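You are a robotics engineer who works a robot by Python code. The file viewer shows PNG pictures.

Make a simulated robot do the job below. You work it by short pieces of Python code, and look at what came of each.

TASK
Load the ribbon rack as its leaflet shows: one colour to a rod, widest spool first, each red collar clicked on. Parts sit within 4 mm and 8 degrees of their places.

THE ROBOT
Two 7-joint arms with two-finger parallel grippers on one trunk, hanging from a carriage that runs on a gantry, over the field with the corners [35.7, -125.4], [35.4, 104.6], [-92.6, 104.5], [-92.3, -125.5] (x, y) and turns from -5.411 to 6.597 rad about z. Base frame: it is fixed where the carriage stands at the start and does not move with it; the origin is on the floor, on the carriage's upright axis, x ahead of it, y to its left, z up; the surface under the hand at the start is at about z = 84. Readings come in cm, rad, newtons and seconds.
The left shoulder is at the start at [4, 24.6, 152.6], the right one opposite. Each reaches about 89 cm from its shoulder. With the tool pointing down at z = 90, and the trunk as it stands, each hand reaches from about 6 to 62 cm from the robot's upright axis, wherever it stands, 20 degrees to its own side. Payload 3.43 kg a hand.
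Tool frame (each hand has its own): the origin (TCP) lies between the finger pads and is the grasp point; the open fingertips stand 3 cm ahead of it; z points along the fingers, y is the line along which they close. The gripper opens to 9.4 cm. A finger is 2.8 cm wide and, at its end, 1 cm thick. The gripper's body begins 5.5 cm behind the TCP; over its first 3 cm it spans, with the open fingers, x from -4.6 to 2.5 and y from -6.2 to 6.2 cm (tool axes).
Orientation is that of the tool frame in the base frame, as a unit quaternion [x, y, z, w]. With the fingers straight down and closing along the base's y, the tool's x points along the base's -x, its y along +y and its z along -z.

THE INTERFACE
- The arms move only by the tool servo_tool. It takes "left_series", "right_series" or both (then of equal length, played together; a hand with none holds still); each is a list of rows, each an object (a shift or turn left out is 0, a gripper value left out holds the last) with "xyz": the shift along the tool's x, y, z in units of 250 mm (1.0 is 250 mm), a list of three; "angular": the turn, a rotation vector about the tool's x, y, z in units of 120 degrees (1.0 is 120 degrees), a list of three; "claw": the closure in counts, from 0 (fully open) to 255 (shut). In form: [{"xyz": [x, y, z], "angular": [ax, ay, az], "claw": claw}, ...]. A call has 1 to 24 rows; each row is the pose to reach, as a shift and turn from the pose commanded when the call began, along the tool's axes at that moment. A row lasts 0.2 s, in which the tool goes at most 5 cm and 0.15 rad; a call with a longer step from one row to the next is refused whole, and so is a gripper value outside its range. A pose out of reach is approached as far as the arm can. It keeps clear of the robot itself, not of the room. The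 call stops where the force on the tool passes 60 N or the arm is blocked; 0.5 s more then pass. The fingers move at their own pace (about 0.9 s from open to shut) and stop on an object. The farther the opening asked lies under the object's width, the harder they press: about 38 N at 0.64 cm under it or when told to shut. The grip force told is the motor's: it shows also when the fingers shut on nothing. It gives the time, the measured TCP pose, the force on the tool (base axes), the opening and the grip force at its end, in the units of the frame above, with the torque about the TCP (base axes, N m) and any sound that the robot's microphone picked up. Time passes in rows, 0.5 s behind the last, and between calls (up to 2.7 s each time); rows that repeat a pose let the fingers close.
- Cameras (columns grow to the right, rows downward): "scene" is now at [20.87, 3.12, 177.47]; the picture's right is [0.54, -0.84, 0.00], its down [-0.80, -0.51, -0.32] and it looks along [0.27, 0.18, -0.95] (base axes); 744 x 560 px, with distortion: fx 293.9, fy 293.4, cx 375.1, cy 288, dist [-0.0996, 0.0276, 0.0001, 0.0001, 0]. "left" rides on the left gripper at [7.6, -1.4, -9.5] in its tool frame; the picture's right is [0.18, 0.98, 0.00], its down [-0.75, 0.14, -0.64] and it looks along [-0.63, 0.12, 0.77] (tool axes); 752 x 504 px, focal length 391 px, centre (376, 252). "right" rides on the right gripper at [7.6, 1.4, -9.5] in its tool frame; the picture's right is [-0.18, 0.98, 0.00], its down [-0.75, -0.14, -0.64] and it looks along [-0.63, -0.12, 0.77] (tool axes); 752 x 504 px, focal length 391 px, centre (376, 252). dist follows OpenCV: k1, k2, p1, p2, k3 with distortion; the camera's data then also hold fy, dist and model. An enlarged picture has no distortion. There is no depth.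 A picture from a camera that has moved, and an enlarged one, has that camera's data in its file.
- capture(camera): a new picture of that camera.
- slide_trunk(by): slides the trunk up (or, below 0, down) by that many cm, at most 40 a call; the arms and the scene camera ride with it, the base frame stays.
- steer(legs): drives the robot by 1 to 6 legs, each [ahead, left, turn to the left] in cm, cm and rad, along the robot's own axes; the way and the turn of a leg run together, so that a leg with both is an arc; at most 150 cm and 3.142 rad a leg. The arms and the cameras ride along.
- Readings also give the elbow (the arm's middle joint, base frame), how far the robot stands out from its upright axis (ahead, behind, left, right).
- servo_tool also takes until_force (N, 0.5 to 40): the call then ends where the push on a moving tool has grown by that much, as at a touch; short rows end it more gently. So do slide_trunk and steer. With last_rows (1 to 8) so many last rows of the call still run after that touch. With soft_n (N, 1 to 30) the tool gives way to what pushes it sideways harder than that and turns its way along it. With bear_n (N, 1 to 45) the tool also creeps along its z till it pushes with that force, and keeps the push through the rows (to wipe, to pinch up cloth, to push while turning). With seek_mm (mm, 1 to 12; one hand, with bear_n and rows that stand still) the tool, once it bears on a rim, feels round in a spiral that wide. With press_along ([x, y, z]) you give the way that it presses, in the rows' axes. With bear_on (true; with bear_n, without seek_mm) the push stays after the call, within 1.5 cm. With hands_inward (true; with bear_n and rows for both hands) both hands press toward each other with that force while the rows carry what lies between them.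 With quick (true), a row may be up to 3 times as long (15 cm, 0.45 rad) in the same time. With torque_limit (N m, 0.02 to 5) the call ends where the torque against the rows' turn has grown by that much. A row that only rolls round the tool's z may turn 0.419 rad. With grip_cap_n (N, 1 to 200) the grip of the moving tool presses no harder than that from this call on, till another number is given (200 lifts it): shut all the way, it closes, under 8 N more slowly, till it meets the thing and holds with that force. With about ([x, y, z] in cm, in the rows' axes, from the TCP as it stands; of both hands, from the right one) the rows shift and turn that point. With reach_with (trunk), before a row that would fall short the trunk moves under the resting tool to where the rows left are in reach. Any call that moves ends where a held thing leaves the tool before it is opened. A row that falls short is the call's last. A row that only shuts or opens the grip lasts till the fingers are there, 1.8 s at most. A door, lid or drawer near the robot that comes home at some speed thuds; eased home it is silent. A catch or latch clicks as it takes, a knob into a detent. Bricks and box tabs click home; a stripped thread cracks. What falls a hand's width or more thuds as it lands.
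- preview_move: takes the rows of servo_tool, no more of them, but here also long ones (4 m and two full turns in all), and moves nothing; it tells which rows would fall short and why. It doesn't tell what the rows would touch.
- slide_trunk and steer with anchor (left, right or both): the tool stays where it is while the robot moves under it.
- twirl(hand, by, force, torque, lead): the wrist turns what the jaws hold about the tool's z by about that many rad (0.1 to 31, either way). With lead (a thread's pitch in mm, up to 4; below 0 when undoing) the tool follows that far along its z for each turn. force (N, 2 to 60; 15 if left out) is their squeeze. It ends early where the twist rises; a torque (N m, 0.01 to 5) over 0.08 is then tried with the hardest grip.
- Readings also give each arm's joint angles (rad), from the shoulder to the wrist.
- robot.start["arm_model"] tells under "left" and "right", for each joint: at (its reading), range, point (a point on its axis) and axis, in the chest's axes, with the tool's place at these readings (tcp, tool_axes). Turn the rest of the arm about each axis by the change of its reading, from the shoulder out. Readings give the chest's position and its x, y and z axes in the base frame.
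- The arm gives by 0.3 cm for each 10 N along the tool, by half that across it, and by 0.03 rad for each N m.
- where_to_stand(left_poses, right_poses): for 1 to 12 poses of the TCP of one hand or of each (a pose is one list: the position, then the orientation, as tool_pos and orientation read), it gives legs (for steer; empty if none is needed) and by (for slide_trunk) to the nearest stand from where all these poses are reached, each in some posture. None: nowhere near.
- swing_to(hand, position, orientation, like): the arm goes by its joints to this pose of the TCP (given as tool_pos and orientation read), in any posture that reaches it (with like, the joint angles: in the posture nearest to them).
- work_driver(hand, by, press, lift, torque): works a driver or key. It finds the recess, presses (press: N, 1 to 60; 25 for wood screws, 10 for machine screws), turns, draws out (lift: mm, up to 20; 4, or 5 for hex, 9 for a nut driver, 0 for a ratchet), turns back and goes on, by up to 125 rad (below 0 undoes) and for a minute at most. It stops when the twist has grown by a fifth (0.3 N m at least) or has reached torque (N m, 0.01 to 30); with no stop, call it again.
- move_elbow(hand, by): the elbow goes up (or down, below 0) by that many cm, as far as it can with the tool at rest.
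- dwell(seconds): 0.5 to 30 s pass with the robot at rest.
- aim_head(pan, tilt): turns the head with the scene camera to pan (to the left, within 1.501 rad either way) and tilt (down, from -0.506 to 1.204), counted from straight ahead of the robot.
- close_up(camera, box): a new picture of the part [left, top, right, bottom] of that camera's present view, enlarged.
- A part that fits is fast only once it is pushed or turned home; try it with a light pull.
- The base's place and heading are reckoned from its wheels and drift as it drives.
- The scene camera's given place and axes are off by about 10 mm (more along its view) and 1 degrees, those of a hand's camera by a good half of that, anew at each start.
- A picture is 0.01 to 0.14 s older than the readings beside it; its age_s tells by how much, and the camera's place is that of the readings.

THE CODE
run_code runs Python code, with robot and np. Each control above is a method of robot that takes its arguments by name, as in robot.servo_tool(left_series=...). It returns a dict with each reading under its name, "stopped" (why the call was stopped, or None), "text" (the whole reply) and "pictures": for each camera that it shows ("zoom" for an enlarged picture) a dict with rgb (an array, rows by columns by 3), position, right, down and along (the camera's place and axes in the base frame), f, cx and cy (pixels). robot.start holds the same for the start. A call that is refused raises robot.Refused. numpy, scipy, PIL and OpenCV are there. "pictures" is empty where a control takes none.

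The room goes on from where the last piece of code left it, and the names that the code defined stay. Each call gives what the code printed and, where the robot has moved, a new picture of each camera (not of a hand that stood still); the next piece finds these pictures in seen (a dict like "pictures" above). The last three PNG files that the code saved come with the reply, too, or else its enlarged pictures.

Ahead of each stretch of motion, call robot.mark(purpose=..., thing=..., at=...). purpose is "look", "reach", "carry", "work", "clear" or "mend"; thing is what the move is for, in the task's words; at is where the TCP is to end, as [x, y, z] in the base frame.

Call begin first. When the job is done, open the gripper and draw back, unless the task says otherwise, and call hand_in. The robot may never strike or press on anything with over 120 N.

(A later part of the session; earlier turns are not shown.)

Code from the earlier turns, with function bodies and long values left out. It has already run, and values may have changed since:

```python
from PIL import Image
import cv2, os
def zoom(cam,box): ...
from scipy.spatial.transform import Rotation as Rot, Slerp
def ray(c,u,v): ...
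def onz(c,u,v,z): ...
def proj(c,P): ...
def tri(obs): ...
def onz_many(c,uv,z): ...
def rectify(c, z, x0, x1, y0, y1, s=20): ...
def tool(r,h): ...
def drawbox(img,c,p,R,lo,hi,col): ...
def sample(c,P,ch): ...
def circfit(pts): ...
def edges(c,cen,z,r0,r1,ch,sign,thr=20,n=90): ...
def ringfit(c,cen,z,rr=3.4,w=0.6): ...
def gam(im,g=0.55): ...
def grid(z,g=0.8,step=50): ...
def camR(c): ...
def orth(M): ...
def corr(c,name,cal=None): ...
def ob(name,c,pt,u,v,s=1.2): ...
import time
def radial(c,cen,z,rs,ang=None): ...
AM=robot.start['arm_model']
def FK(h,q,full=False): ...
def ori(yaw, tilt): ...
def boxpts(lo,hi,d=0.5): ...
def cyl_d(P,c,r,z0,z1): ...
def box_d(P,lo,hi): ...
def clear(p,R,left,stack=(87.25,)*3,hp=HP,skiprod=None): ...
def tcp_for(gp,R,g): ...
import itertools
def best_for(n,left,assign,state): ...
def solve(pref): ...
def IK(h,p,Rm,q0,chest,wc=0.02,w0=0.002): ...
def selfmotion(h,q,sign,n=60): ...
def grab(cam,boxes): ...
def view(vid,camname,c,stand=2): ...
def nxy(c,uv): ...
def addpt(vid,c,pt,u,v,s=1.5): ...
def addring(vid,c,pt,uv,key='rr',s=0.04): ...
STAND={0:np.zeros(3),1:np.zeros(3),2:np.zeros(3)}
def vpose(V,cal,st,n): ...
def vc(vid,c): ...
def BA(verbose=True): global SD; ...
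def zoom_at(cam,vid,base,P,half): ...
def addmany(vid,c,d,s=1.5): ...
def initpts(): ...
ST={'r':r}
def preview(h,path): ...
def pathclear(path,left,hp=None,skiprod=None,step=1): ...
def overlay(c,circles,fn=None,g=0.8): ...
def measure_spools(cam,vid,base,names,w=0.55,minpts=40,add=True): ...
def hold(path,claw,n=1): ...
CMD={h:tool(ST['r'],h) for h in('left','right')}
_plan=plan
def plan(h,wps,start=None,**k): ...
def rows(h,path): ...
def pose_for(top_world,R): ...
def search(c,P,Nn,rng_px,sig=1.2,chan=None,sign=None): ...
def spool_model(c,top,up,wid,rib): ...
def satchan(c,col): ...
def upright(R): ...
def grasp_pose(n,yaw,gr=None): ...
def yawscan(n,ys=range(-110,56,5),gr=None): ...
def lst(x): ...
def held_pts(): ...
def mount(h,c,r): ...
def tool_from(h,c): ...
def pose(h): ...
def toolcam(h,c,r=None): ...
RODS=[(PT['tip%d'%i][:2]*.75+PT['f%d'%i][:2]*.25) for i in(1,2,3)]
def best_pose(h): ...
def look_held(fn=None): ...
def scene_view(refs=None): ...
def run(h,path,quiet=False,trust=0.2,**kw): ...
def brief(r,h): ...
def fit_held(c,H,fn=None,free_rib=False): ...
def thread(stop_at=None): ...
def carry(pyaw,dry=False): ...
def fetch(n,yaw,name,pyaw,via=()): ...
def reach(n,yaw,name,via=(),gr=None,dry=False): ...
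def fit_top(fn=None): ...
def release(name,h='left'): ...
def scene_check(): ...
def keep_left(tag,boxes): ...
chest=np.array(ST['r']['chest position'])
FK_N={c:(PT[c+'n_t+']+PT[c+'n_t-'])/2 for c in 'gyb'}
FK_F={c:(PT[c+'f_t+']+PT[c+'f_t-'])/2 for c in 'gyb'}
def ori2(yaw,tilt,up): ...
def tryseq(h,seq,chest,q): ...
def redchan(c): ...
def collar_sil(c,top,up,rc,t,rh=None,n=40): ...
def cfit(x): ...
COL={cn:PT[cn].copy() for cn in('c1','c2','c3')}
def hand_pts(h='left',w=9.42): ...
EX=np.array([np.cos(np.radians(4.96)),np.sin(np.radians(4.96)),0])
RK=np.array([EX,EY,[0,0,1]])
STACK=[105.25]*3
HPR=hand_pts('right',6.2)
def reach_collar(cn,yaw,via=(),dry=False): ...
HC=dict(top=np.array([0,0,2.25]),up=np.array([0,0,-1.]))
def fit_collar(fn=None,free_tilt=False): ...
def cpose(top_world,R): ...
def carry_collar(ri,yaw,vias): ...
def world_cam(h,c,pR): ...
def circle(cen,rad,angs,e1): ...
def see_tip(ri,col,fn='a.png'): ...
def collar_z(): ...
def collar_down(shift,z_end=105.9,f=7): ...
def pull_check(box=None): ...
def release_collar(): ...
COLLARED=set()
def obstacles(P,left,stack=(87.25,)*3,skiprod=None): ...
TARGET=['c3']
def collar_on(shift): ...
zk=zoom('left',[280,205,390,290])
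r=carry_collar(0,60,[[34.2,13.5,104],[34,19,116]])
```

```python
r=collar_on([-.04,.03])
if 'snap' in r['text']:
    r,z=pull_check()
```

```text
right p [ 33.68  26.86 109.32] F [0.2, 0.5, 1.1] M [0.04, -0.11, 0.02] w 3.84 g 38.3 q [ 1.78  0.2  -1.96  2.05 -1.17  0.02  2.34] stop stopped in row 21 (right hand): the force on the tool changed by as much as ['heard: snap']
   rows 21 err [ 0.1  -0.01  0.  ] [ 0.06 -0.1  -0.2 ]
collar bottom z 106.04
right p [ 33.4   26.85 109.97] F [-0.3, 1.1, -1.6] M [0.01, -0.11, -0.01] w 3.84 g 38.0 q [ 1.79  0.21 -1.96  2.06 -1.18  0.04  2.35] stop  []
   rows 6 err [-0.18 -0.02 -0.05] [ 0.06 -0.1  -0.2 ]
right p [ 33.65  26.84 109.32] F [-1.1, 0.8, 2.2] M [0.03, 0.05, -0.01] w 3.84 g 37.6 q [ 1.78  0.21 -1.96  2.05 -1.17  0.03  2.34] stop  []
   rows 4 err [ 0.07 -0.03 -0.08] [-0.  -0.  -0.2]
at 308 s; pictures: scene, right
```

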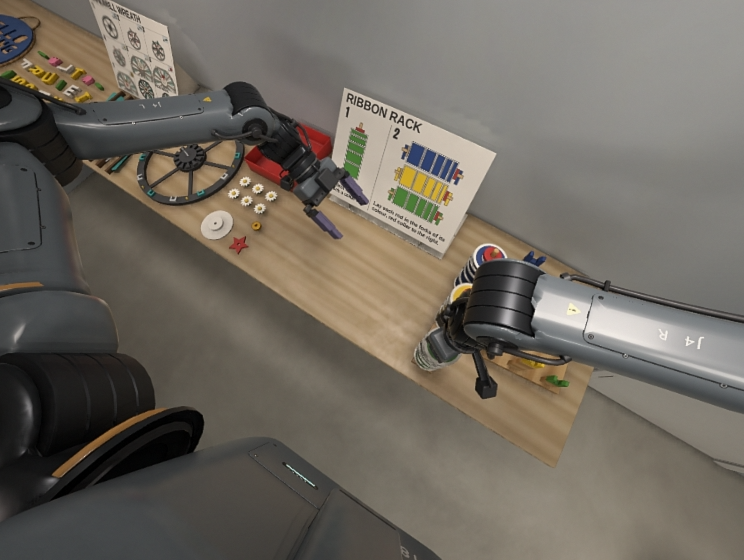

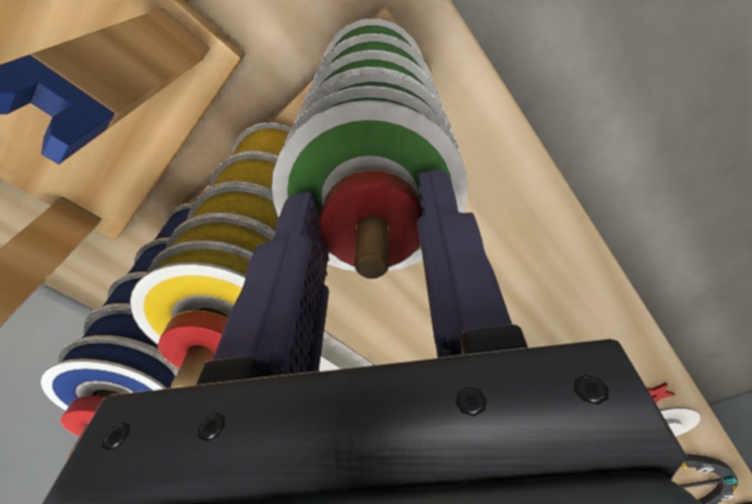

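```python
zL=zoom('scene',[385,132,475,232]);zL2=zoom('scene',[335,115,395,200]);zL3=zoom('left',[575,0,752,320])
vid,bs=scene_view();cL=vc(vid,zL);cL2=vc(vid,zL2)
def leafrect(c,y0,y1,t0,t1,s=45):
    tt=np.array([.51,0,.86]);ys=np.arange(y1,y0,-1/s);ts=np.arange(t1,t0,-1/s);T,Y=np.meshgrid(ts,ys,indexing='ij')
    P=np.array([61.2,0,88])+T.reshape(-1,1)*tt+Y.reshape(-1,1)*[0,1,0];uv=proj(c,P).astype(np.float32)
    return cv2.remap(c['rgb'],uv[:,0].reshape(T.shape),uv[:,1].reshape(T.shape),cv2.INTER_CUBIC)
Image.fromarray(leafrect(cL,40,65,4,26)).save('a.png');Image.fromarray(leafrect(cL2,66,79,4,26)).save('b.png')
Image.fromarray(leafrect(vc('leftP',zL3),40,58,4,18,70)).save('c.png')
```

```text
at 308 s; pictures: a.png, b.png, c.png
```

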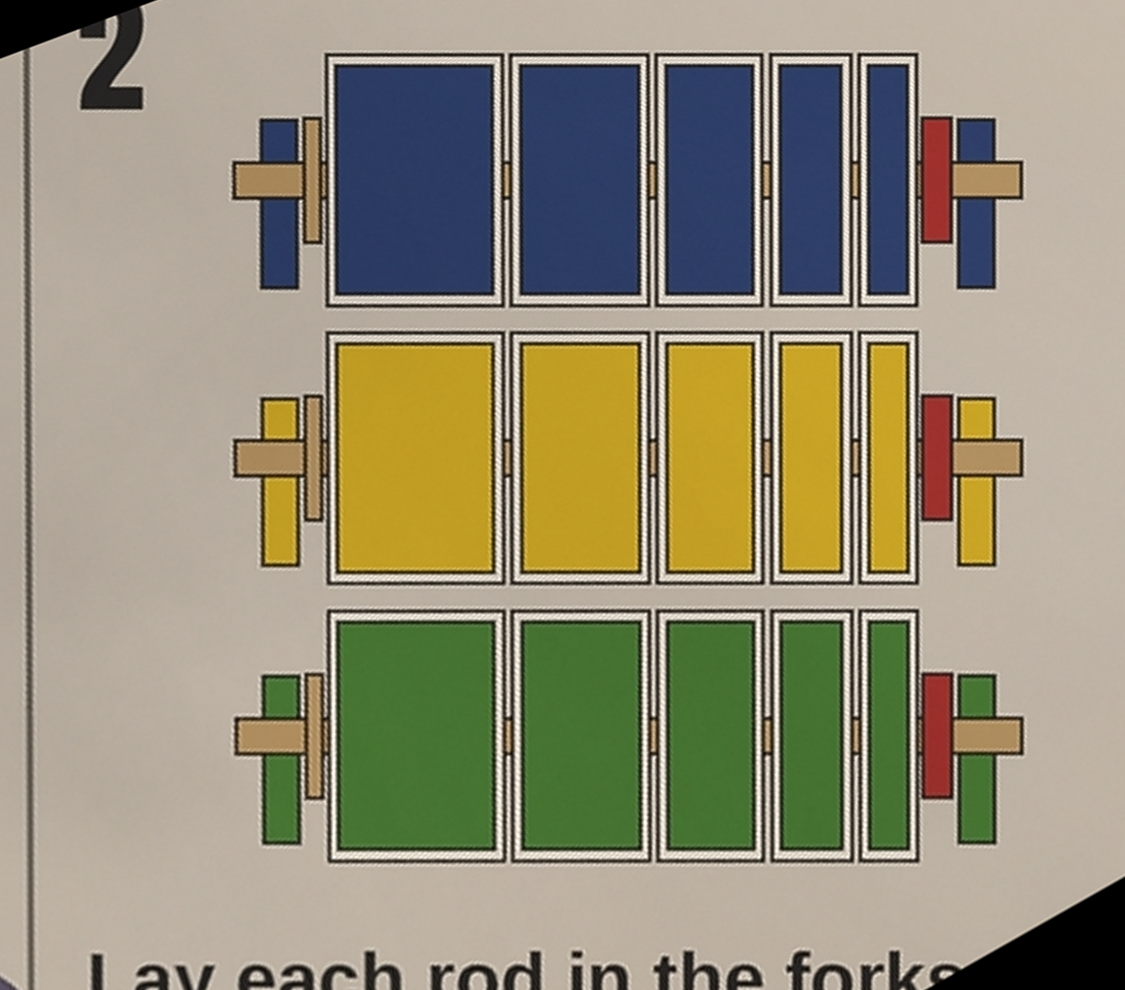

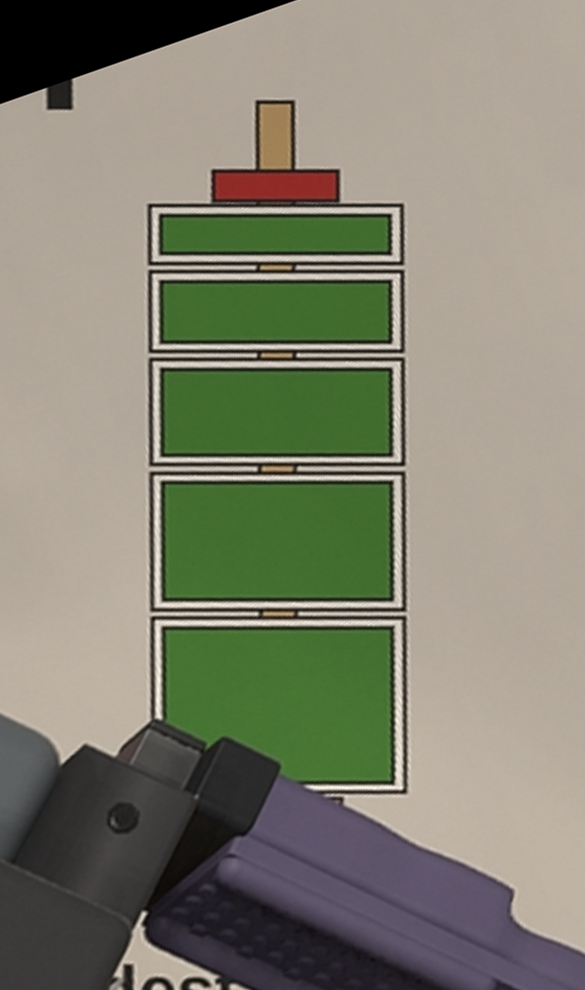

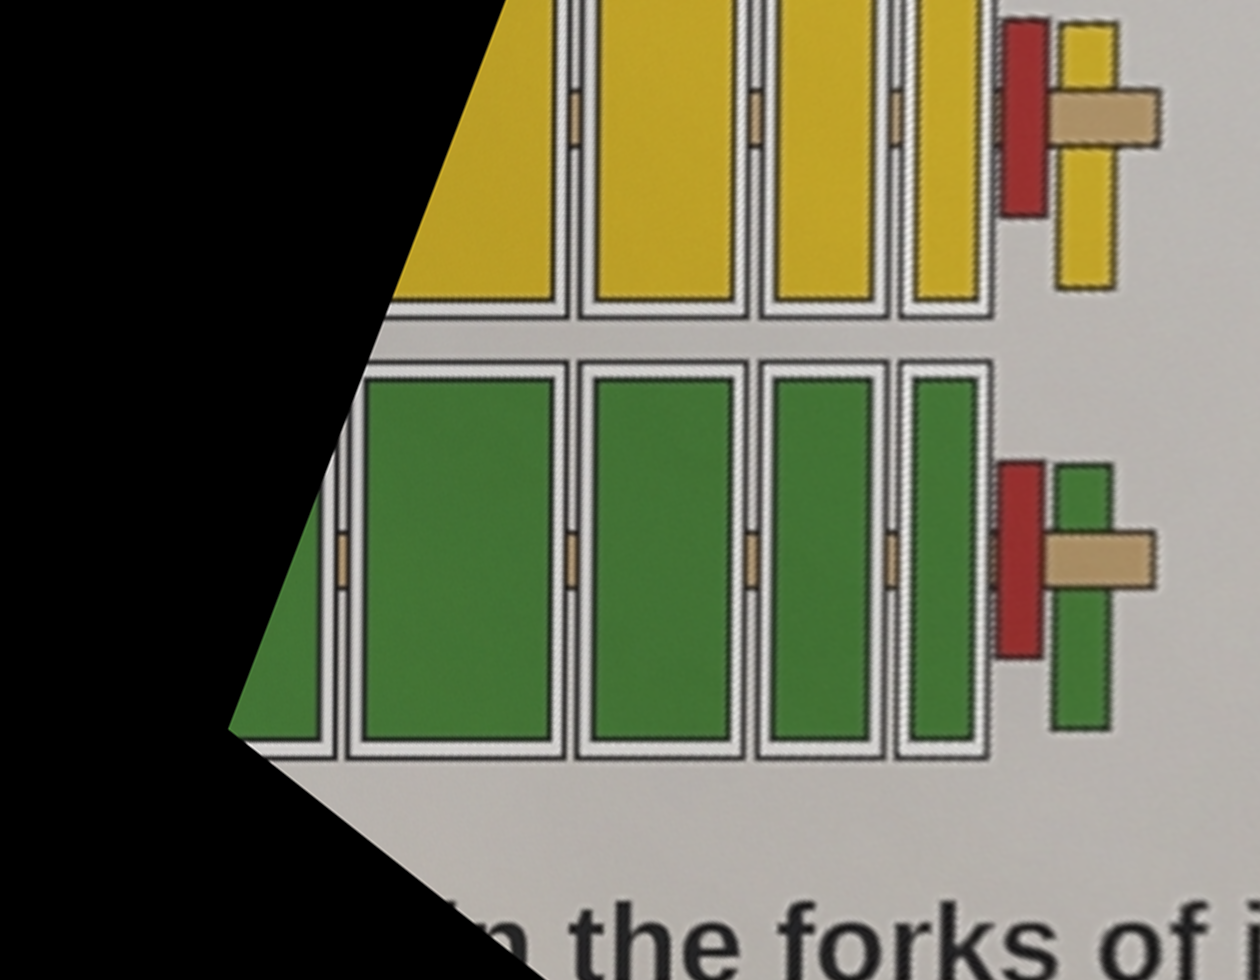

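```python
COLLARED.add(0)
HPO=hand_pts('right',9.42);HPG=hand_pts('right',7.8)
JZ=97.25
def stack_pts(junc,ax):
    # points of the loaded rod in the tool frame; junc = junction of spools 2 and 3, ax = towards the collar
    e1=np.array([0,1.,0]);e2=np.cross(ax,e1);th=np.linspace(0,2*np.pi,24,endpoint=False);C=np.outer(np.cos(th),e1)+np.outer(np.sin(th),e2)
    L=[(s,4) for s in np.linspace(-11,7.9,14)]+[(-11.55,2),(8.9,2),(-11,3),(7.9,3),(-13.75,.6),(-12.6,.6),(10,.6),(11.1,.6)]
    return np.vstack([junc+ax*s+rr*C for s,rr in L])
SLOT=1.9
def rod_plan(i,c,psi,a,g=0.6):
    Rg=ori(psi,a);ax=Rg.inv().apply([0,0,1]);gp=np.r_[RODS[i],JZ+.2];pg=gp-Rg.apply([0,0,g]);junc=Rg.inv().apply(np.r_[RODS[i],JZ]-pg)
    Rf=ori(4.96,a-90);m=(FK_N[c]+FK_F[c])/2-[0,0,SLOT];pf=m+EX*1.325-Rf.apply(junc)
    return pg,Rg,pf,Rf,junc,ax
def track(h,path,chest,q):
    lo,hi=np.array(AM[h]['range']).T;w=(9,0,0);fail=[]
    for k,(p,R,_) in enumerate(path):
        q,e=IK(h,p,R.as_matrix(),q,np.array(chest,float),wc=.02,w0=.004);m=np.minimum(q-lo,hi-q)
        if e>.01: fail.append(k)
        w=min(w,(round(float(m.min()),2),int(m.argmin())+1,k))
    return w,fail,q
for i in range(3):
    st=[None if j<=i else 105.25 for j in range(3)]
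    for a in(75,80,85):
        print(i,a,[(psi,clear(*rod_plan(i,'gyb'[i],psi,a)[:2],[],st,HPO)[0]) for psi in(0,10,20,30,45)])
for dz in(0,6,12,18):
  for dx in (0,5):
    o=[]
    for i,(psi,a) in enumerate(((35,80),(15,82),(8,82))):
        pg,Rg,pf,Rf,junc,ax=rod_plan(i,'gyb'[i],psi,a)
        path=_plan('right',[(pg+[0,0,8],Rg),(np.r_[pf[0]-7,pf[1]+3,112],Slerp([0,1],Rot.concatenate([Rg,Rf]))(.6)),(pf+[0,0,8],Rf),(pf,Rf)],start=(pg,Rg),v=30,w=1.2,claw0=0)
        w,fl,q=track('right',path,chest+[dx,0,dz],np.array([.6,.8,-1.3,1.8,0,0,1.5]));o.append((w,fl,q.round(1)))
    print(dx,dz,o)
```

```text
0 75 [(0, (5.9, 'finger', 'stack1')), (10, (5.0, 'finger', 'stack1')), (20, (4.1, 'finger', 'stack1')), (30, (3.2, 'finger', 'stack1')), (45, (1.9, 'finger', 'stack1'))]
0 80 [(0, (6.0, 'finger', 'stack1')), (10, (5.1, 'finger', 'stack1')), (20, (4.2, 'finger', 'stack1')), (30, (3.3, 'finger', 'stack1')), (45, (2.0, 'finger', 'stack1'))]
0 85 [(0, (6.1, 'cam', 'table')), (10, (5.2, 'finger', 'stack1')), (20, (4.3, 'finger', 'stack1')), (30, (3.4, 'finger', 'stack1')), (45, (2.1, 'finger', 'stack1'))]
1 75 [(0, (2.6, 'cam', 'stand')), (10, (2.6, 'cam', 'stand')), (20, (1.7, 'finger', 'fork_bn')), (30, (0.6, 'body', 'fork_bn')), (45, (-0.6, 'body', 'fork_bn'))]
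1 80 [(0, (1.5, 'cam', 'stand')), (10, (1.5, 'cam', 'stand')), (20, (1.7, 'cam', 'stand')), (30, (0.6, 'body', 'fork_bn')), (45, (-0.6, 'body', 'fork_bn'))]
1 85 [(0, (0.4, 'cam', 'stand')), (10, (0.4, 'cam', 'stand')), (20, (0.6, 'cam', 'stand')), (30, (0.6, 'body', 'fork_bn')), (45, (-0.6, 'body', 'fork_bn'))]
2 75 [(0, (2.6, 'cam', 'stand')), (10, (1.5, 'wrist', 'fork_bn')), (20, (-0.3, 'wrist', 'fork_bn')), (30, (-0.5, 'wrist', 'fork_bn')), (45, (-0.2, 'wrist', 'fork_bn'))]
2 80 [(0, (1.5, 'cam', 'stand')), (10, (1.5, 'cam', 'stand')), (20, (-0.5, 'wrist', 'fork_bn')), (30, (-0.5, 'wrist', 'fork_bn')), (45, (-0.2, 'wrist', 'fork_bn'))]
2 85 [(0, (0.4, 'cam', 'stand')), (10, (0.4, 'cam', 'stand')), (20, (-0.5, 'wrist', 'fork_bn')), (30, (-0.4, 'wrist', 'fork_bn')), (45, (-0.2, 'wrist', 'fork_yn'))]
0 0 [((0.17, 4, 4), [], array([ 1.3,  0.2, -2.2,  0.5, -1.1,  0.5,  1.9])), ((0.01, 6, 8), [9], array([ 0.5,  0. , -0.2,  1.2,  0.3, -1.9, -0.3])), ((0.01, 6, 8), [8, 9, 10], array([ 0.6, -0.1, -0.3,  1.3,  0.3, -2. , -0.1]))]
5 0 [((0.07, 4, 4), [], array([ 1.3,  0.5, -2. ,  1. , -1.2,  0.2,  2. ])), ((0.01, 6, 8), [8, 9, 10], array([ 0.4,  0. , -0.2,  1.4,  0.3, -1.9, -0.2])), ((0.01, 6, 8), [8, 9, 10, 11, 12], array([ 0.4, -0.1, -0.2,  1.5,  0. , -2. ,  0.1]))]
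0 6 [((0.01, 3, 12), [12, 13], array([ 1.2,  0.1, -2.6,  0.3, -0.8,  0.8,  2.1])), ((0.22, 5, 6), [], array([ 1.3,  0.2, -2. ,  0.6, -1.2,  0.2,  2. ])), ((0.03, 6, 9), [], array([ 0.5, -0.1, -0.3,  1.1,  0.4, -1.8, -0.2]))]
5 6 [((0.21, 4, 5), [], array([ 1.1,  0.4, -1.9,  0.6, -1.2,  0.1,  1.8])), ((0.27, 5, 6), [], array([ 1.3,  0.4, -1.9,  1.1, -1.2,  0.1,  2.2])), ((0.01, 6, 9), [9], array([ 0.4, -0. , -0.3,  1.4,  0.4, -1.9, -0.1]))]
0 12 [((0.01, 3, 11), [11, 12, 13], array([ 1.1,  0.1, -2.6,  0.2, -0.7,  0.7,  2.2])), ((0.11, 3, 12), [], array([ 1.2,  0. , -2.5,  0.4, -0.9,  0.6,  2.2])), ((0.18, 6, 9), [], array([ 0.6, -0.1, -0.1,  0.9, -0.6, -1.6,  0.7]))]
5 12 [((0.07, 3, 13), [], array([ 1.1,  0.1, -2.5,  0.4, -0.8,  0.7,  2.2])), ((0.29, 5, 7), [], array([ 1.1,  0.3, -1.8,  0.8, -1.2, -0. ,  2. ])), ((0.11, 6, 9), [], array([ 0.4, -0.1, -0.3,  1.2,  0.4, -1.7, -0.2]))]
0 18 [((0.01, 3, 10), [10, 11, 12, 13], array([ 1. ,  0.1, -2.6,  0.2, -0.5,  0.6,  2.3])), ((0.01, 3, 10), [10, 11, 12], array([ 1. , -0. , -2.6,  0.2, -0.7,  0.7,  2.3])), ((0.12, 2, 0), [0], array([ 0.7, -0. , -0.2,  0.5, -0.6, -1.3,  0.7]))]
5 18 [((0.01, 3, 11), [11, 12, 13], array([ 0.9,  0.1, -2.6,  0.2, -0.6,  0.7,  2.3])), ((0.32, 5, 8), [], array([ 1. ,  0.1, -2.2,  0.4, -0.9,  0.4,  2.1])), ((0.18, 2, 0), [], array([ 0.5, -0. , -0.2,  0.8, -0.9, -1.5,  1. ]))]
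at 308 s; pictures: none, as the robot has not moved
```

```python
def rod_plan(i,c,psi,a,lean=0,g=0.6):
    Rg=ori(psi,a);ax=Rg.inv().apply([0,0,1]);gp=np.r_[RODS[i],JZ+.2];pg=gp-Rg.apply([0,0,g]);junc=Rg.inv().apply(np.r_[RODS[i],JZ]-pg)
    Rf=Rot.from_rotvec(EX*np.radians(lean))*ori(4.96,a-90);m=(FK_N[c]+FK_F[c])/2-[0,0,SLOT];pf=m+EX*1.325-Rf.apply(junc)
    return pg,Rg,pf,Rf,junc,ax
def sl(R1,R2,t): return Slerp([0,1],Rot.concatenate([R1,R2]))(t)
def rod_keys(i,psi,a,lean):
    pg,Rg,pf,Rf,junc,ax=rod_plan(i,'gyb'[i],psi,a,lean);zt=Rg.apply([0,0,1])
    return [(pg-zt*8+[0,0,2],Rg,0),(pg,Rg,0),(pg+[0,0,8],Rg,0),(np.r_[pf[0]-9,pf[1]+3,113],sl(Rg,Rf,.5),0),(pf+[0,0,9],Rf,0),(pf,Rf,0),(pf+[0,0,9],Rf,0)]
p,R=CMD['right'];head=[(p+[-1,-2,6],R,0),(np.array([27,19,110.]),sl(R,ori(30,80),.55),0)]
for lean in(0,15):
    K=head+rod_keys(0,30,80,lean)+[(np.array([38,12,112.]),ori(15,45),0)]+rod_keys(1,15,80,lean)
    print(lean,robot.preview_move(right_series=rows('right',K))['text'])
    K=head+rod_keys(1,15,80,lean)+[(np.array([42,20,112.]),ori(10,45),0)]+rod_keys(2,3,80,lean)
    print(lean,robot.preview_move(right_series=rows('right',K))['text'])
for lean in (0,15,25):
  for dx,dz in((0,0),(0,5),(7,5),(7,10),(12,8)):
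    o=[]
    for i,psi in enumerate((30,15,3)):
        K=rod_keys(i,psi,80,lean);path=_plan('right',[k[:2] for k in K[1:6]],start=K[0][:2],v=30,w=1.2,claw0=0)
        w,fl,q=track('right',path,chest+[dx,0,dz],np.array([.8,.8,-1.6,1.8,0,0,1.5]));o.append((w,fl,q.round(1)))
    print(lean,dx,dz,o)
```

```text
0 right hand would fall short: row 2, 3, 4, 11 (row 2: joint 4, 5 at its end (1 is at the shoulder); short by 4.8 cm and 0.384 rad; another posture of the arm reaches the last pose; with reach_with the robot looks for a place from which the rows are in reach)
0 right hand would fall short: row 2, 3, 7, 8, 9, 10, 12 (row 2: joint 4, 5 at its end (1 is at the shoulder); short by 4.8 cm and 0.384 rad; another posture of the arm reaches the last pose; with reach_with the robot looks for a place from which the rows are in reach)
15 right hand would fall short: row 2, 3, 4, 11 (row 2: joint 4, 5 at its end (1 is at the shoulder); short by 4.8 cm and 0.384 rad; another posture of the arm reaches the last pose; with reach_with the robot looks for a place from which the rows are in reach)
15 right hand would fall short: row 2, 3, 10, 12 (row 2: joint 4, 5 at its end (1 is at the shoulder); short by 4.8 cm and 0.384 rad; another posture of the arm reaches the last pose; with reach_with the robot looks for a place from which the rows are in reach)
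0 0 0 [((0.14, 4, 6), [], array([ 1.3,  0.2, -2.2,  0.5, -1.1,  0.5,  1.9])), ((0.01, 6, 9), [9, 10], array([ 0.6,  0. , -0.2,  1.1,  0.3, -1.9, -0.3])), ((0.01, 6, 9), [9, 10, 11, 12, 13], array([ 0.6, -0.1, -0.2,  1.3,  0. , -2. ,  0.1]))]
0 0 5 [((0.01, 3, 14), [14, 15], array([ 1.2,  0.1, -2.6,  0.3, -0.9,  0.8,  2.1])), ((0.24, 5, 7), [], array([ 1.3,  0.2, -2.1,  0.6, -1.2,  0.3,  2. ])), ((0.01, 6, 9), [10], array([ 0.6, -0.1, -0.3,  1.1,  0.4, -1.9, -0.2]))]
0 7 5 [((0.11, 4, 7), [], array([ 1.2,  0.5, -1.8,  0.9, -1.2,  0.1,  1.9])), ((0.01, 6, 10), [10], array([ 0.3,  0. , -0.2,  1.3,  0.4, -1.9, -0.3])), ((0.01, 2, 7), [7, 8, 9, 10, 11], array([ 0.4, -0. , -0.3,  1.5,  0.3, -2. , -0.1]))]
0 7 10 [((0.23, 4, 7), [], array([ 1. ,  0.3, -1.8,  0.5, -1.1,  0.1,  1.8])), ((0.27, 4, 6), [], array([ 1.2,  0.4, -1.9,  1. , -1.2,  0. ,  2.1])), ((0.01, 5, 7), [7, 8, 9, 10], array([ 0.3, -0.1, -0.3,  1.3,  0.4, -1.9, -0.1]))]
0 12 8 [((0.09, 4, 7), [], array([ 1.1,  0.6, -1.7,  1.1, -1.1, -0.1,  1.9])), ((0.02, 6, 10), [], array([ 0.2,  0. , -0.2,  1.5,  0.4, -1.8, -0.3])), ((0.01, 2, 7), [7, 8, 9, 10, 11, 12], array([ 0.2,  0. , -0.4,  1.6,  0.5, -2. , -0.1]))]
15 0 0 [((0.15, 4, 6), [], array([ 1.3,  0.3, -2.4,  0.5, -0.9,  0.9,  1.9])), ((0.28, 4, 5), [], array([ 1.4,  0.4, -2. ,  0.8, -1.1,  0.5,  2. ])), ((0.01, 6, 9), [9, 10, 11, 12], array([ 0.6, -0.2,  0.1,  1.3,  0. , -2. , -0.1]))]
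15 0 5 [((0.01, 3, 14), [14, 15], array([ 1.2,  0.2, -2.6,  0.3, -0.6,  1. ,  2.2])), ((0.34, 5, 10), [], array([ 1.3,  0.3, -2.1,  0.6, -1.1,  0.6,  1.9])), ((0.01, 6, 9), [10], array([ 0.6, -0.2, -0.1,  1.1,  0.5, -1.9, -0.5]))]
15 7 5 [((0.14, 4, 6), [], array([ 1.2,  0.5, -1.9,  0.8, -1.1,  0.4,  1.8])), ((0.17, 4, 6), [], array([ 1.3,  0.6, -1.8,  1.1, -1.1,  0.2,  2.1])), ((0.01, 6, 9), [9, 10, 11], array([ 0.3, -0.1, -0.1,  1.5,  0.5, -2. , -0.4]))]
15 7 10 [((0.26, 4, 7), [], array([ 1.1,  0.3, -2.1,  0.5, -0.9,  0.6,  1.8])), ((0.28, 4, 6), [], array([ 1.1,  0.5, -1.8,  0.9, -1.1,  0.2,  2. ])), ((0.01, 6, 10), [], array([ 0.3, -0.2, -0.1,  1.3,  0.6, -1.9, -0.5]))]
15 12 8 [((0.12, 4, 7), [], array([ 1. ,  0.6, -1.7,  1. , -1. ,  0.2,  1.8])), ((0.12, 4, 6), [], array([ 1.1,  0.7, -1.8,  1.3, -1.1,  0.1,  2.1])), ((0.01, 6, 9), [10, 11], array([ 0.2, -0.1, -0.2,  1.6,  0.6, -2. , -0.4]))]
25 0 0 [((0.1, 3, 15), [], array([ 1.3,  0.3, -2.5,  0.4, -0.7,  1.1,  2.1])), ((0.28, 4, 5), [], array([ 1.4,  0.4, -2. ,  0.8, -1.1,  0.7,  1.9])), ((0.01, 6, 9), [10, 11, 12, 13, 14], array([ 0.6, -0.3,  0.3,  1.2,  0. , -2. , -0.2]))]
25 0 5 [((0.01, 3, 14), [14, 15], array([ 1.1,  0.2, -2.6,  0.2, -0.3,  1.2,  2.3])), ((0.37, 4, 6), [], array([ 1.3,  0.3, -2.1,  0.6, -1. ,  0.8,  1.9])), ((0.33, 5, 7), [], array([ 1.4,  0.3, -1.9,  0.9, -1.1,  0.5,  2.1]))]
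25 7 5 [((0.15, 4, 6), [], array([ 1.1,  0.5, -2. ,  0.6, -1. ,  0.7,  1.7])), ((0.18, 4, 6), [], array([ 1.2,  0.6, -1.8,  1.1, -1. ,  0.4,  2. ])), ((0.01, 6, 10), [10, 11, 12, 13], array([ 0.3, -0.3,  0.2,  1.5,  0.2, -2. , -0.3]))]
25 7 10 [((0.28, 3, 15), [], array([ 1.1,  0.3, -2.3,  0.4, -0.7,  0.9,  1.9])), ((0.29, 4, 6), [], array([ 1.1,  0.5, -1.8,  0.9, -1. ,  0.4,  1.9])), ((0.3, 5, 8), [], array([ 1.2,  0.5, -1.7,  1.2, -1. ,  0.3,  2.1]))]
25 12 8 [((0.14, 4, 7), [], array([ 1. ,  0.6, -1.8,  0.8, -1. ,  0.4,  1.7])), ((0.13, 4, 6), [], array([ 1.1,  0.7, -1.7,  1.2, -1. ,  0.3,  2. ])), ((0.01, 6, 10), [10, 11, 12], array([ 0.2, -0.2, -0. ,  1.5,  0.6, -2. , -0.6]))]
at 308 s; pictures: scene
```

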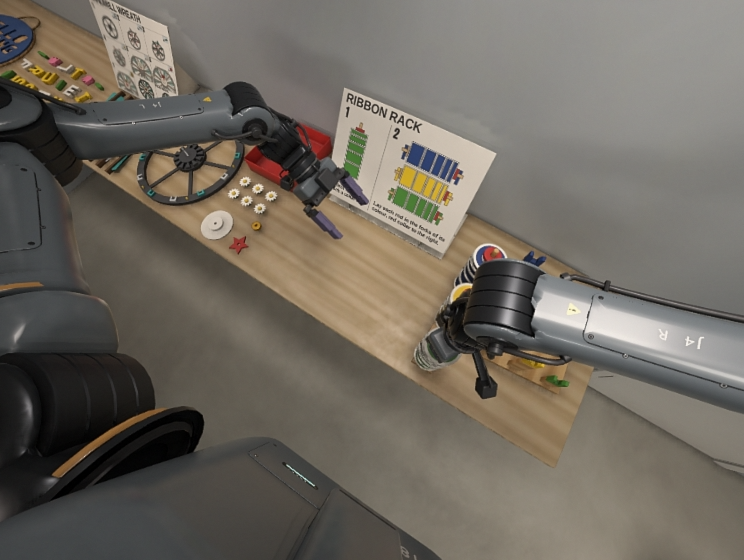

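```python
def rod_keysL(i,psi,a,lean):
    pg,Rg,pf,Rf,junc,ax=rod_plan(i,'gyb'[i],psi,a,lean);zt=Rg.apply([0,0,1])
    return [(pg-zt*8+[0,0,2],Rg,0),(pg,Rg,0),(pg+[0,0,9],Rg,0),(np.r_[(pg[0]+pf[0])/2,(pg[1]+pf[1])/2,116],sl(Rg,Rf,.45),0),(pf+[0,0,10],Rf,0),(pf,Rf,0)]
t=time.time();res_=[]
ql=np.array(ST['r']['left_joint angles'])
for bx,by,bz in itertools.product((-1,5,11),(-10,0,10),(141,149)):
    o=[]
    for i,psi in enumerate((-50,-45,-45)):
        K=rod_keysL(i,psi,80,-15);path=_plan('left',[k[:2] for k in K[1:6]],start=K[0][:2],v=40,w=1.6,claw0=0,blend=1)
        w,fl,q=track('left',path,[bx,by,bz],np.array([.8,1.0,-1.7,1.8,0,0,1.0]));o.append((w,fl,q[[3,4,5]].round(1)))
    print((bx,by,bz),o)
print(time.time()-t)
```

```text
(-1, -10, 141) [((0.25, 4, 4), [], array([ 0.5, -1. ,  0.5])), ((0.32, 5, 7), [], array([ 0.9, -1.1,  0.4])), ((0.29, 5, 7), [], array([ 1.1, -1.1,  0.5]))]
(-1, -10, 149) [((0.01, 3, 10), [10], array([ 0.3, -0.5,  0.9])), ((0.35, 5, 7), [], array([ 0.5, -1. ,  0.5])), ((0.32, 5, 7), [], array([ 0.9, -1.1,  0.4]))]
(-1, 0, 141) [((0.08, 3, 10), [], array([ 0.4, -0.7,  0.8])), ((0.32, 5, 7), [], array([ 0.8, -1.1,  0.3])), ((0.31, 5, 7), [], array([ 1.1, -1.1,  0.4]))]
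(-1, 0, 149) [((0.01, 3, 9), [9, 10], array([ 0.3, -0.5,  0.8])), ((0.33, 5, 7), [], array([ 0.5, -0.9,  0.6])), ((0.33, 5, 7), [], array([ 0.9, -1.1,  0.3]))]
(-1, 10, 141) [((0.01, 2, 10), [9, 10], array([ 0.4, -0.5,  0.8])), ((0.23, 2, 9), [], array([ 0.5, -1.1,  0.5])), ((0.31, 5, 7), [], array([ 1. , -1.2,  0.4]))]
(-1, 10, 149) [((0.01, 2, 8), [8, 9, 10], array([ 0.3, -0.4,  0.7])), ((0.01, 3, 9), [9], array([ 0.3, -0.6,  0.9])), ((0.32, 5, 7), [], array([ 0.8, -1.1,  0.3]))]
(5, -10, 141) [((0.1, 4, 4), [], array([ 1. , -1.1,  0.1])), ((0.28, 4, 4), [], array([ 1.3, -1.1,  0.2])), ((0.29, 5, 7), [], array([ 1.4, -1.1,  0.3]))]
(5, -10, 149) [((0.26, 4, 5), [], array([ 0.6, -1.1,  0.1])), ((0.36, 5, 7), [], array([ 1. , -1.1,  0.1])), ((0.33, 5, 7), [], array([ 1.3, -1.1,  0.2]))]
(5, 0, 141) [((0.01, 4, 4), [], array([ 0.7, -1.1,  0.1])), ((0.2, 4, 4), [], array([ 1.2, -1.1,  0.2])), ((0.32, 5, 7), [], array([ 1.5, -1.1,  0.3]))]
(5, 0, 149) [((0.17, 2, 10), [], array([ 0.4, -0.8,  0.6])), ((0.33, 4, 4), [], array([ 0.9, -1.1,  0.1])), ((0.34, 5, 7), [], array([ 1.3, -1.1,  0.2]))]
(5, 10, 141) [((0.01, 2, 10), [], array([ 0.4, -0.8,  0.7])), ((0.19, 4, 3), [], array([ 1. , -1.2,  0.1])), ((0.23, 7, 7), [], array([ 1.4, -1.1,  0.2]))]
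(5, 10, 149) [((0.01, 2, 9), [9, 10], array([ 0.4, -0.5,  0.7])), ((0.31, 5, 7), [], array([ 0.6, -1.1,  0.1])), ((0.33, 5, 7), [], array([ 1.2, -1.1,  0.1]))]
(11, -10, 141) [((0.01, 1, 8), [4, 5, 7, 8, 9, 10], array([ 2. , -0.2,  0.1])), ((0.11, 4, 4), [], array([ 1.6, -1.1,  0.1])), ((0.27, 5, 7), [], array([ 1.7, -1.1,  0.2]))]
(11, -10, 149) [((0.1, 4, 5), [], array([ 1. , -1.1, -0.1])), ((0.24, 4, 4), [], array([ 1.4, -1.1,  0. ])), ((0.32, 5, 7), [], array([ 1.5, -1.1,  0.1]))]
(11, 0, 141) [((0.01, 4, 4), [4, 5], array([ 1.1, -1.1, -0.1])), ((0.02, 4, 4), [], array([ 1.5, -1.1,  0. ])), ((0.22, 4, 4), [], array([ 1.7, -1.1,  0.1]))]
(11, 0, 149) [((0.07, 4, 4), [], array([ 0.8, -1.1, -0.2])), ((0.16, 4, 4), [], array([ 1.3, -1.1, -0.1])), ((0.34, 5, 7), [], array([ 1.5, -1.1,  0. ]))]
(11, 10, 141) [((0.01, 4, 3), [3, 4], array([ 0.8, -1.2, -0.1])), ((0.05, 4, 3), [], array([ 1.3, -1.2, -0. ])), ((0.09, 7, 7), [], array([ 1.7, -1.1,  0.1]))]
(11, 10, 149) [((0.02, 2, 10), [], array([ 0.4, -0.8,  0.4])), ((0.19, 4, 4), [], array([ 1.1, -1.1, -0.1])), ((0.21, 7, 7), [], array([ 1.5, -1.1, -0. ]))]
15.797504186630249
at 308 s; pictures: none, as the robot has not moved
```

```python
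p,R=CMD['right'];rp=np.array([49.,7,115]);Rr=ori(88,45)
pa=[(p,R,88)]+plan('right',[(p+[0,0,3],R,88,10),(p+[0,-1,6.5],R,88,14),(p+[3,-8,7.5],sl(R,Rr,.15),40),(rp,Rr,0)],v=18,w=.6,claw0=88)
print(len(pa),pathclear(pa[4:],[],hp=HPO));pv=robot.preview_move(right_series=rows('right',pa))['text'];print(pv)
if 'every row' in pv:
    robot.mark(purpose='clear',thing='red collar',at=lst(rp));r=run('right',pa)
    for base in([2,-9],[0,-9],[2,-13],[4,-9]):
        sh=np.array([chest[0]-base[0],chest[1]-base[1],0])
        for i,psi in enumerate((-50,-45,-45)):
            K=rod_keysL(i,psi,80,-15);K=K+[(K[-1][0]+[0,3,10],K[-1][1],0)]
            if i<2: K+=rod_keysL(i+1,-45,80,-15)[:2]
            print(base,i,robot.preview_move(left_series=rows('left',[(a+sh,b,0) for a,b,_ in K]))['text'][:150])
```

```text
16 (4.2, 'finger', 'rod0', 0)
every row is in reach
right p [ 49.02   7.05 114.87] F [1.5, 0.3, -0.1] M [0.03, 0.0, -0.02] w 9.37 g 0.1 q [ 1.72  1.07 -1.98  1.75 -0.7   0.58  0.89] stop  []
   rows 16 err [ 0.02  0.05 -0.13] [-0.18 -0.11 -0.06]
[2, -9] 0 every row is in reach
[2, -9] 1 every row is in reach
[2, -9] 2 every row is in reach
[0, -9] 0 every row is in reach
[0, -9] 1 every row is in reach
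[0, -9] 2 every row is in reach
[2, -13] 0 every row is in reach
[2, -13] 1 every row is in reach
[2, -13] 2 every row is in reach
[4, -9] 0 every row is in reach
[4, -9] 1 every row is in reach
[4, -9] 2 every row is in reach
at 312 s; pictures: scene, right
```

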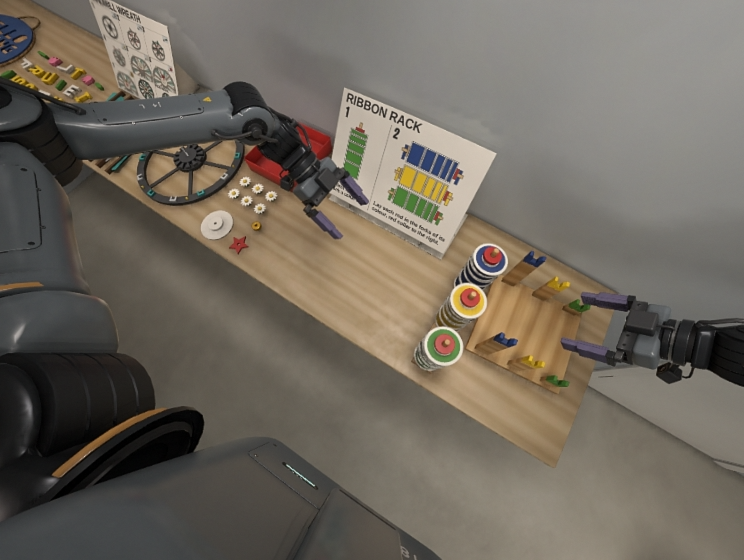

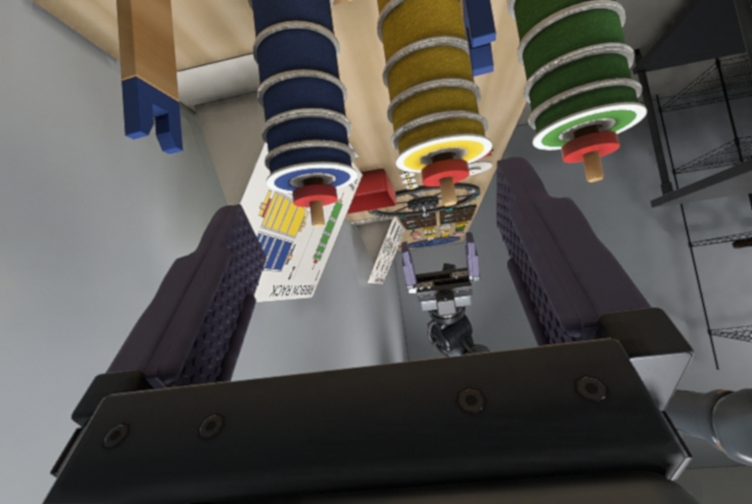

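```python
pg,Rg,pf,Rf,junc,ax=rod_plan(0,'g',-50,80,-15);pre=pg-Rg.apply([0,0,12])+[0,0,2];DRV=np.array([3.,-38.5,0])
CMD['left']=best_pose('left')
pa=plan('left',[(pre-DRV,Rg,0)],v=18,w=.6);print(pre,len(pa),pathclear(pa,[]))
print('drive',pathclear([(pre-DRV*s,Rg,0) for s in np.linspace(0,1,12)],[]),pathclear([(rp+DRV*s,Rr,0) for s in np.linspace(0,1,12)],[],hp=HPO))
pv=robot.preview_move(left_series=rows('left',pa))['text'];print(pv);assert 'every row' in pv
robot.mark(purpose='reach',thing='green rod',at=lst(pg))
r=run('left',pa)
r=robot.steer(legs=[[3.0,-38.5,0]]);ST['r']=r;print(r['text'])
```

```text
[ 25.79  36.61 101.64] 12 (14.0, 'cam', 'table', 8)
drive (6.3, 'finger', 'stack0', 0) (9.8, 'finger', 'fork_bn', 0)
every row is in reach
left p [ 22.35  74.95 101.43] F [-0.2, 0.3, 0.4] M [0.02, 0.0, -0.01] w 9.38 g 0.0 q [ 0.67  1.45 -2.34  1.51  1.38  0.77  1.35] stop  []
   rows 12 err [-0.44 -0.16 -0.21] [ 0.07  0.   -0.15]
time_s: 317.7
left_tool_pos: [25.52, 37.75, 101.5]
left_orientation: [0.324, 0.694, -0.271, 0.583]
left_contact_force: [0.3, -1.1, -0.9]
left_moment: [-0.02, 0.03, -0.01]
left_width: 9.38
left_grasp_force: 0.1
left_joint angles: [0.674, 1.45, -2.335, 1.506, 1.382, 0.77, 1.354]
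left_elbow: [8.22, 50.25, 134.86]
right_tool_pos: [52.18, -30.14, 114.9]
right_orientation: [-0.643, 0.664, 0.265, 0.274]
right_contact_force: [-1.0, -0.2, 0.1]
right_moment: [0.0, -0.02, 0.0]
right_width: 9.37
right_grasp_force: 0.0
right_joint angles: [1.733, 1.065, -2.004, 1.756, -0.684, 0.583, 0.899]
right_elbow: [25.1, -60.51, 143.01]
trunk travel left (down, up): [-56.8, 21.3]
robot x, y, heading: [1.97, -7.72, 0.004]
stands out: [56.2, 9.4, 65.2, 60.7]
chest position: [2.11, -7.77, 141.53]
chest axes: [[1.0, 0.0031, -0.0001], [-0.0031, 1.0, -0.0002], [0.0001, 0.0002, 1.0]]
head pan, tilt: [0.571, 1.239]
at 318 s; pictures: scene, right, left
```

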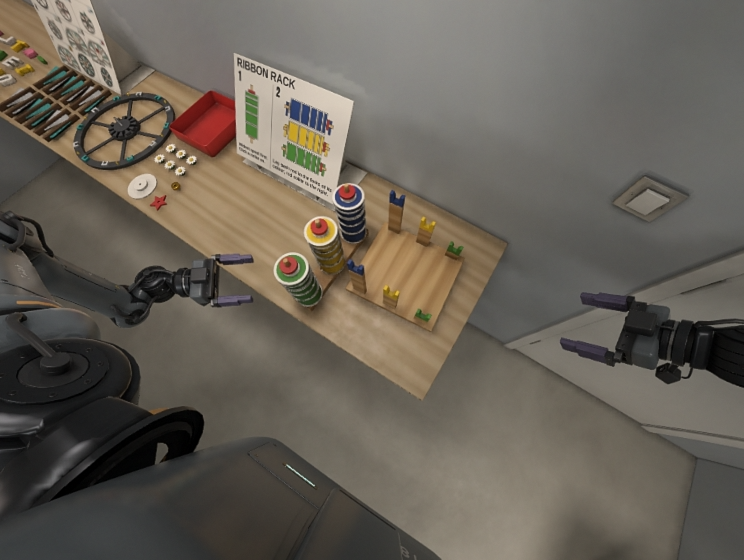

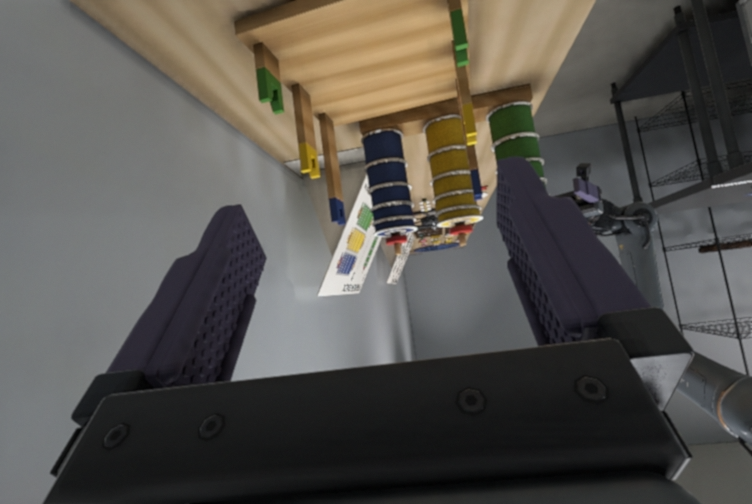

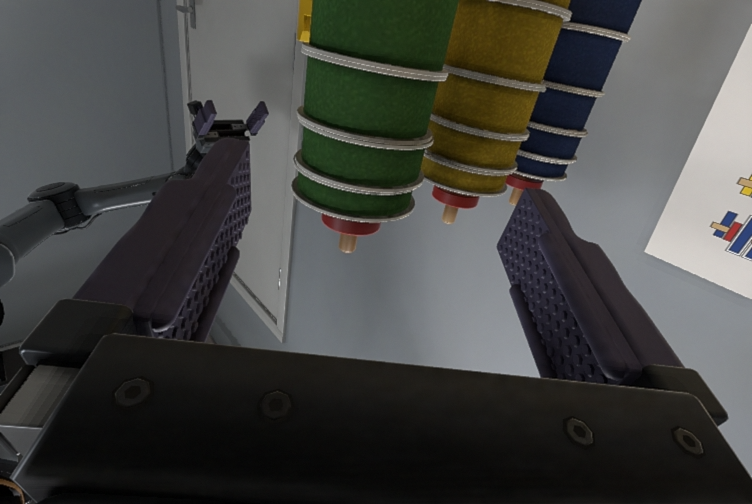

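```python
B8=dict(seen);STAND[3]=np.zeros(3)
for k in B8: view(k+'8',k,B8[k],3)
FV=[]
for c in 'gyb':
    for e,F in(('n',FK_N),('f',FK_F)):
        for cam in('scene','right'):
            if cam=='right' and e=='n' and c=='b': continue
            z=zoom_at(cam,cam+'8',B8[cam],F[c]-[0,0,2],3.5);cc=vc(cam+'8',z)
            uv=proj(cc,F[c]-[0,0,2]+boxpts([-1.6,-3,-3],[1.6,3,3],6)@RK);x0,y0=np.maximum(uv.min(0),0).astype(int);x1,y1=np.minimum(uv.max(0),z['rgb'].shape[1::-1]).astype(int)
            cc=dict(cc);cc['rgb']=z['rgb'][y0:y1,x0:x1];cc['cx']-=x0;cc['cy']-=y0;FV.append((c,e,cam,cc))
def fmask(rgb,c):
    hsv=cv2.cvtColor(rgb,cv2.COLOR_RGB2HSV).astype(float);H,S,V=hsv[...,0],hsv[...,1],hsv[...,2]
    m={'g':(H>38)&(H<80)&(S>70),'y':(H>21.5)&(H<33)&(S>150),'b':(H>100)&(H<125)&(S>90)}[c]
    return m.astype(np.float32)
def frender(cc,cen,sh,yaw):
    W,t,H,b,s,d1,d2=sh;ex=np.array([np.cos(yaw),np.sin(yaw),0]);ey=np.array([-ex[1],ex[0],0])
    pol=np.array([(-W,-H),(W,-H),(W,0),(b,0),(s,-d1),(s,-d2),(-s,-d2),(-s,-d1),(-b,0),(-W,0)])
    A,Bk=[np.round((proj(cc,cen+ex*k*t/2+np.outer(pol[:,0],ey)+np.outer(pol[:,1],[0,0,1]))*3+1)*16).astype(np.int32) for k in(-1,1)]
    h,w=cc['rgb'].shape[:2];im=np.zeros((h*3,w*3),np.uint8)
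    for P in [A,Bk]+[np.array([A[i],A[(i+1)%10],Bk[(i+1)%10],Bk[i]]) for i in range(10)]: cv2.fillPoly(im,[P],255,cv2.LINE_8,4)
    return cv2.resize(im,(w,h),interpolation=cv2.INTER_AREA).astype(np.float32)/255
M0=(FK_N['y']+FK_F['y'])/2
def fcen(x,c,e):
    ex=np.array([np.cos(x[3]),np.sin(x[3]),0]);ey=np.array([-ex[1],ex[0],0]);k='gyb'.index(c)-1
    return M0+x[:3]+ex*x[4]/2*(1 if e=='f' else -1)+ey*x[5]*k+[0,0,x[6]*k+(x[17] if k==0 else 0)]
MS=[fmask(cc['rgb'],c) for c,e,cam,cc in FV]
def ffit(x,sig):
    Mb=[cv2.GaussianBlur(m,(0,0),sig)[::2,::2] for m in MS]
    def f(x):
        o=[(cv2.GaussianBlur(frender(cc,fcen(x,c,e)+(x[14:17] if cam=='right' else 0),x[7:14],x[3]),(0,0),sig)[::2,::2]-m).ravel() for (c,e,cam,cc),m in zip(FV,Mb)]
        return np.concatenate(o+[x[14:17]/.1])
    st=np.full(len(x),.03);st[3]=.002
    for it in range(5):
        r0=f(x);w=1/np.sqrt(1+(r0/.3)**2);J=np.stack([(f(x+np.eye(len(x))[j]*st[j])-f(x-np.eye(len(x))[j]*st[j]))/(2*st[j]) for j in range(len(x))],1)*w[:,None]
        x=x-np.linalg.solve(J.T@J+1e-3*np.eye(len(x)),J.T@(r0*w))
    return x
xf=np.r_[0,0,0,np.radians(4.96),22.0,9.5,5.43,1.9,1.2,3.9,1.15,.7,1.3,2.6,0,0,0,0]
for sig in(6,2): xf=ffit(xf,sig);print(xf.round(3),np.degrees(xf[3]))
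tiles=[]
for (c,e,cam,cc) in FV:
    im=cc['rgb'].copy();m=(frender(cc,fcen(xf,c,e)+(xf[14:17] if cam=='right' else 0),xf[7:14],xf[3])>.5).astype(np.uint8)
    cv2.drawContours(im,cv2.findContours(m,cv2.RETR_LIST,cv2.CHAIN_APPROX_NONE)[0],-1,(255,0,255),1);t_=np.zeros((320,250,3),np.uint8);t_[:min(320,im.shape[0]),:min(250,im.shape[1])]=im[:320,:250];tiles.append(t_)
tiles.append(tiles[0]*0);Image.fromarray(np.vstack([np.hstack(tiles[:6]),np.hstack(tiles[6:12])])).save('a.png')
```

```text
[-0.08  0.08  0.1   0.09 21.95  9.53  5.5   1.85  1.15  3.8   1.21  0.72  1.28  2.61 -0.02 -0.06 -0.09  0.02] 4.932694527765724
[-0.14  0.04  0.21  0.09 21.91  9.5   5.5   1.87  1.14  3.78  1.21  0.73  1.09  2.52  0.04 -0.11 -0.17  0.02] 4.921632670460472
at 318 s; pictures: a.png
```

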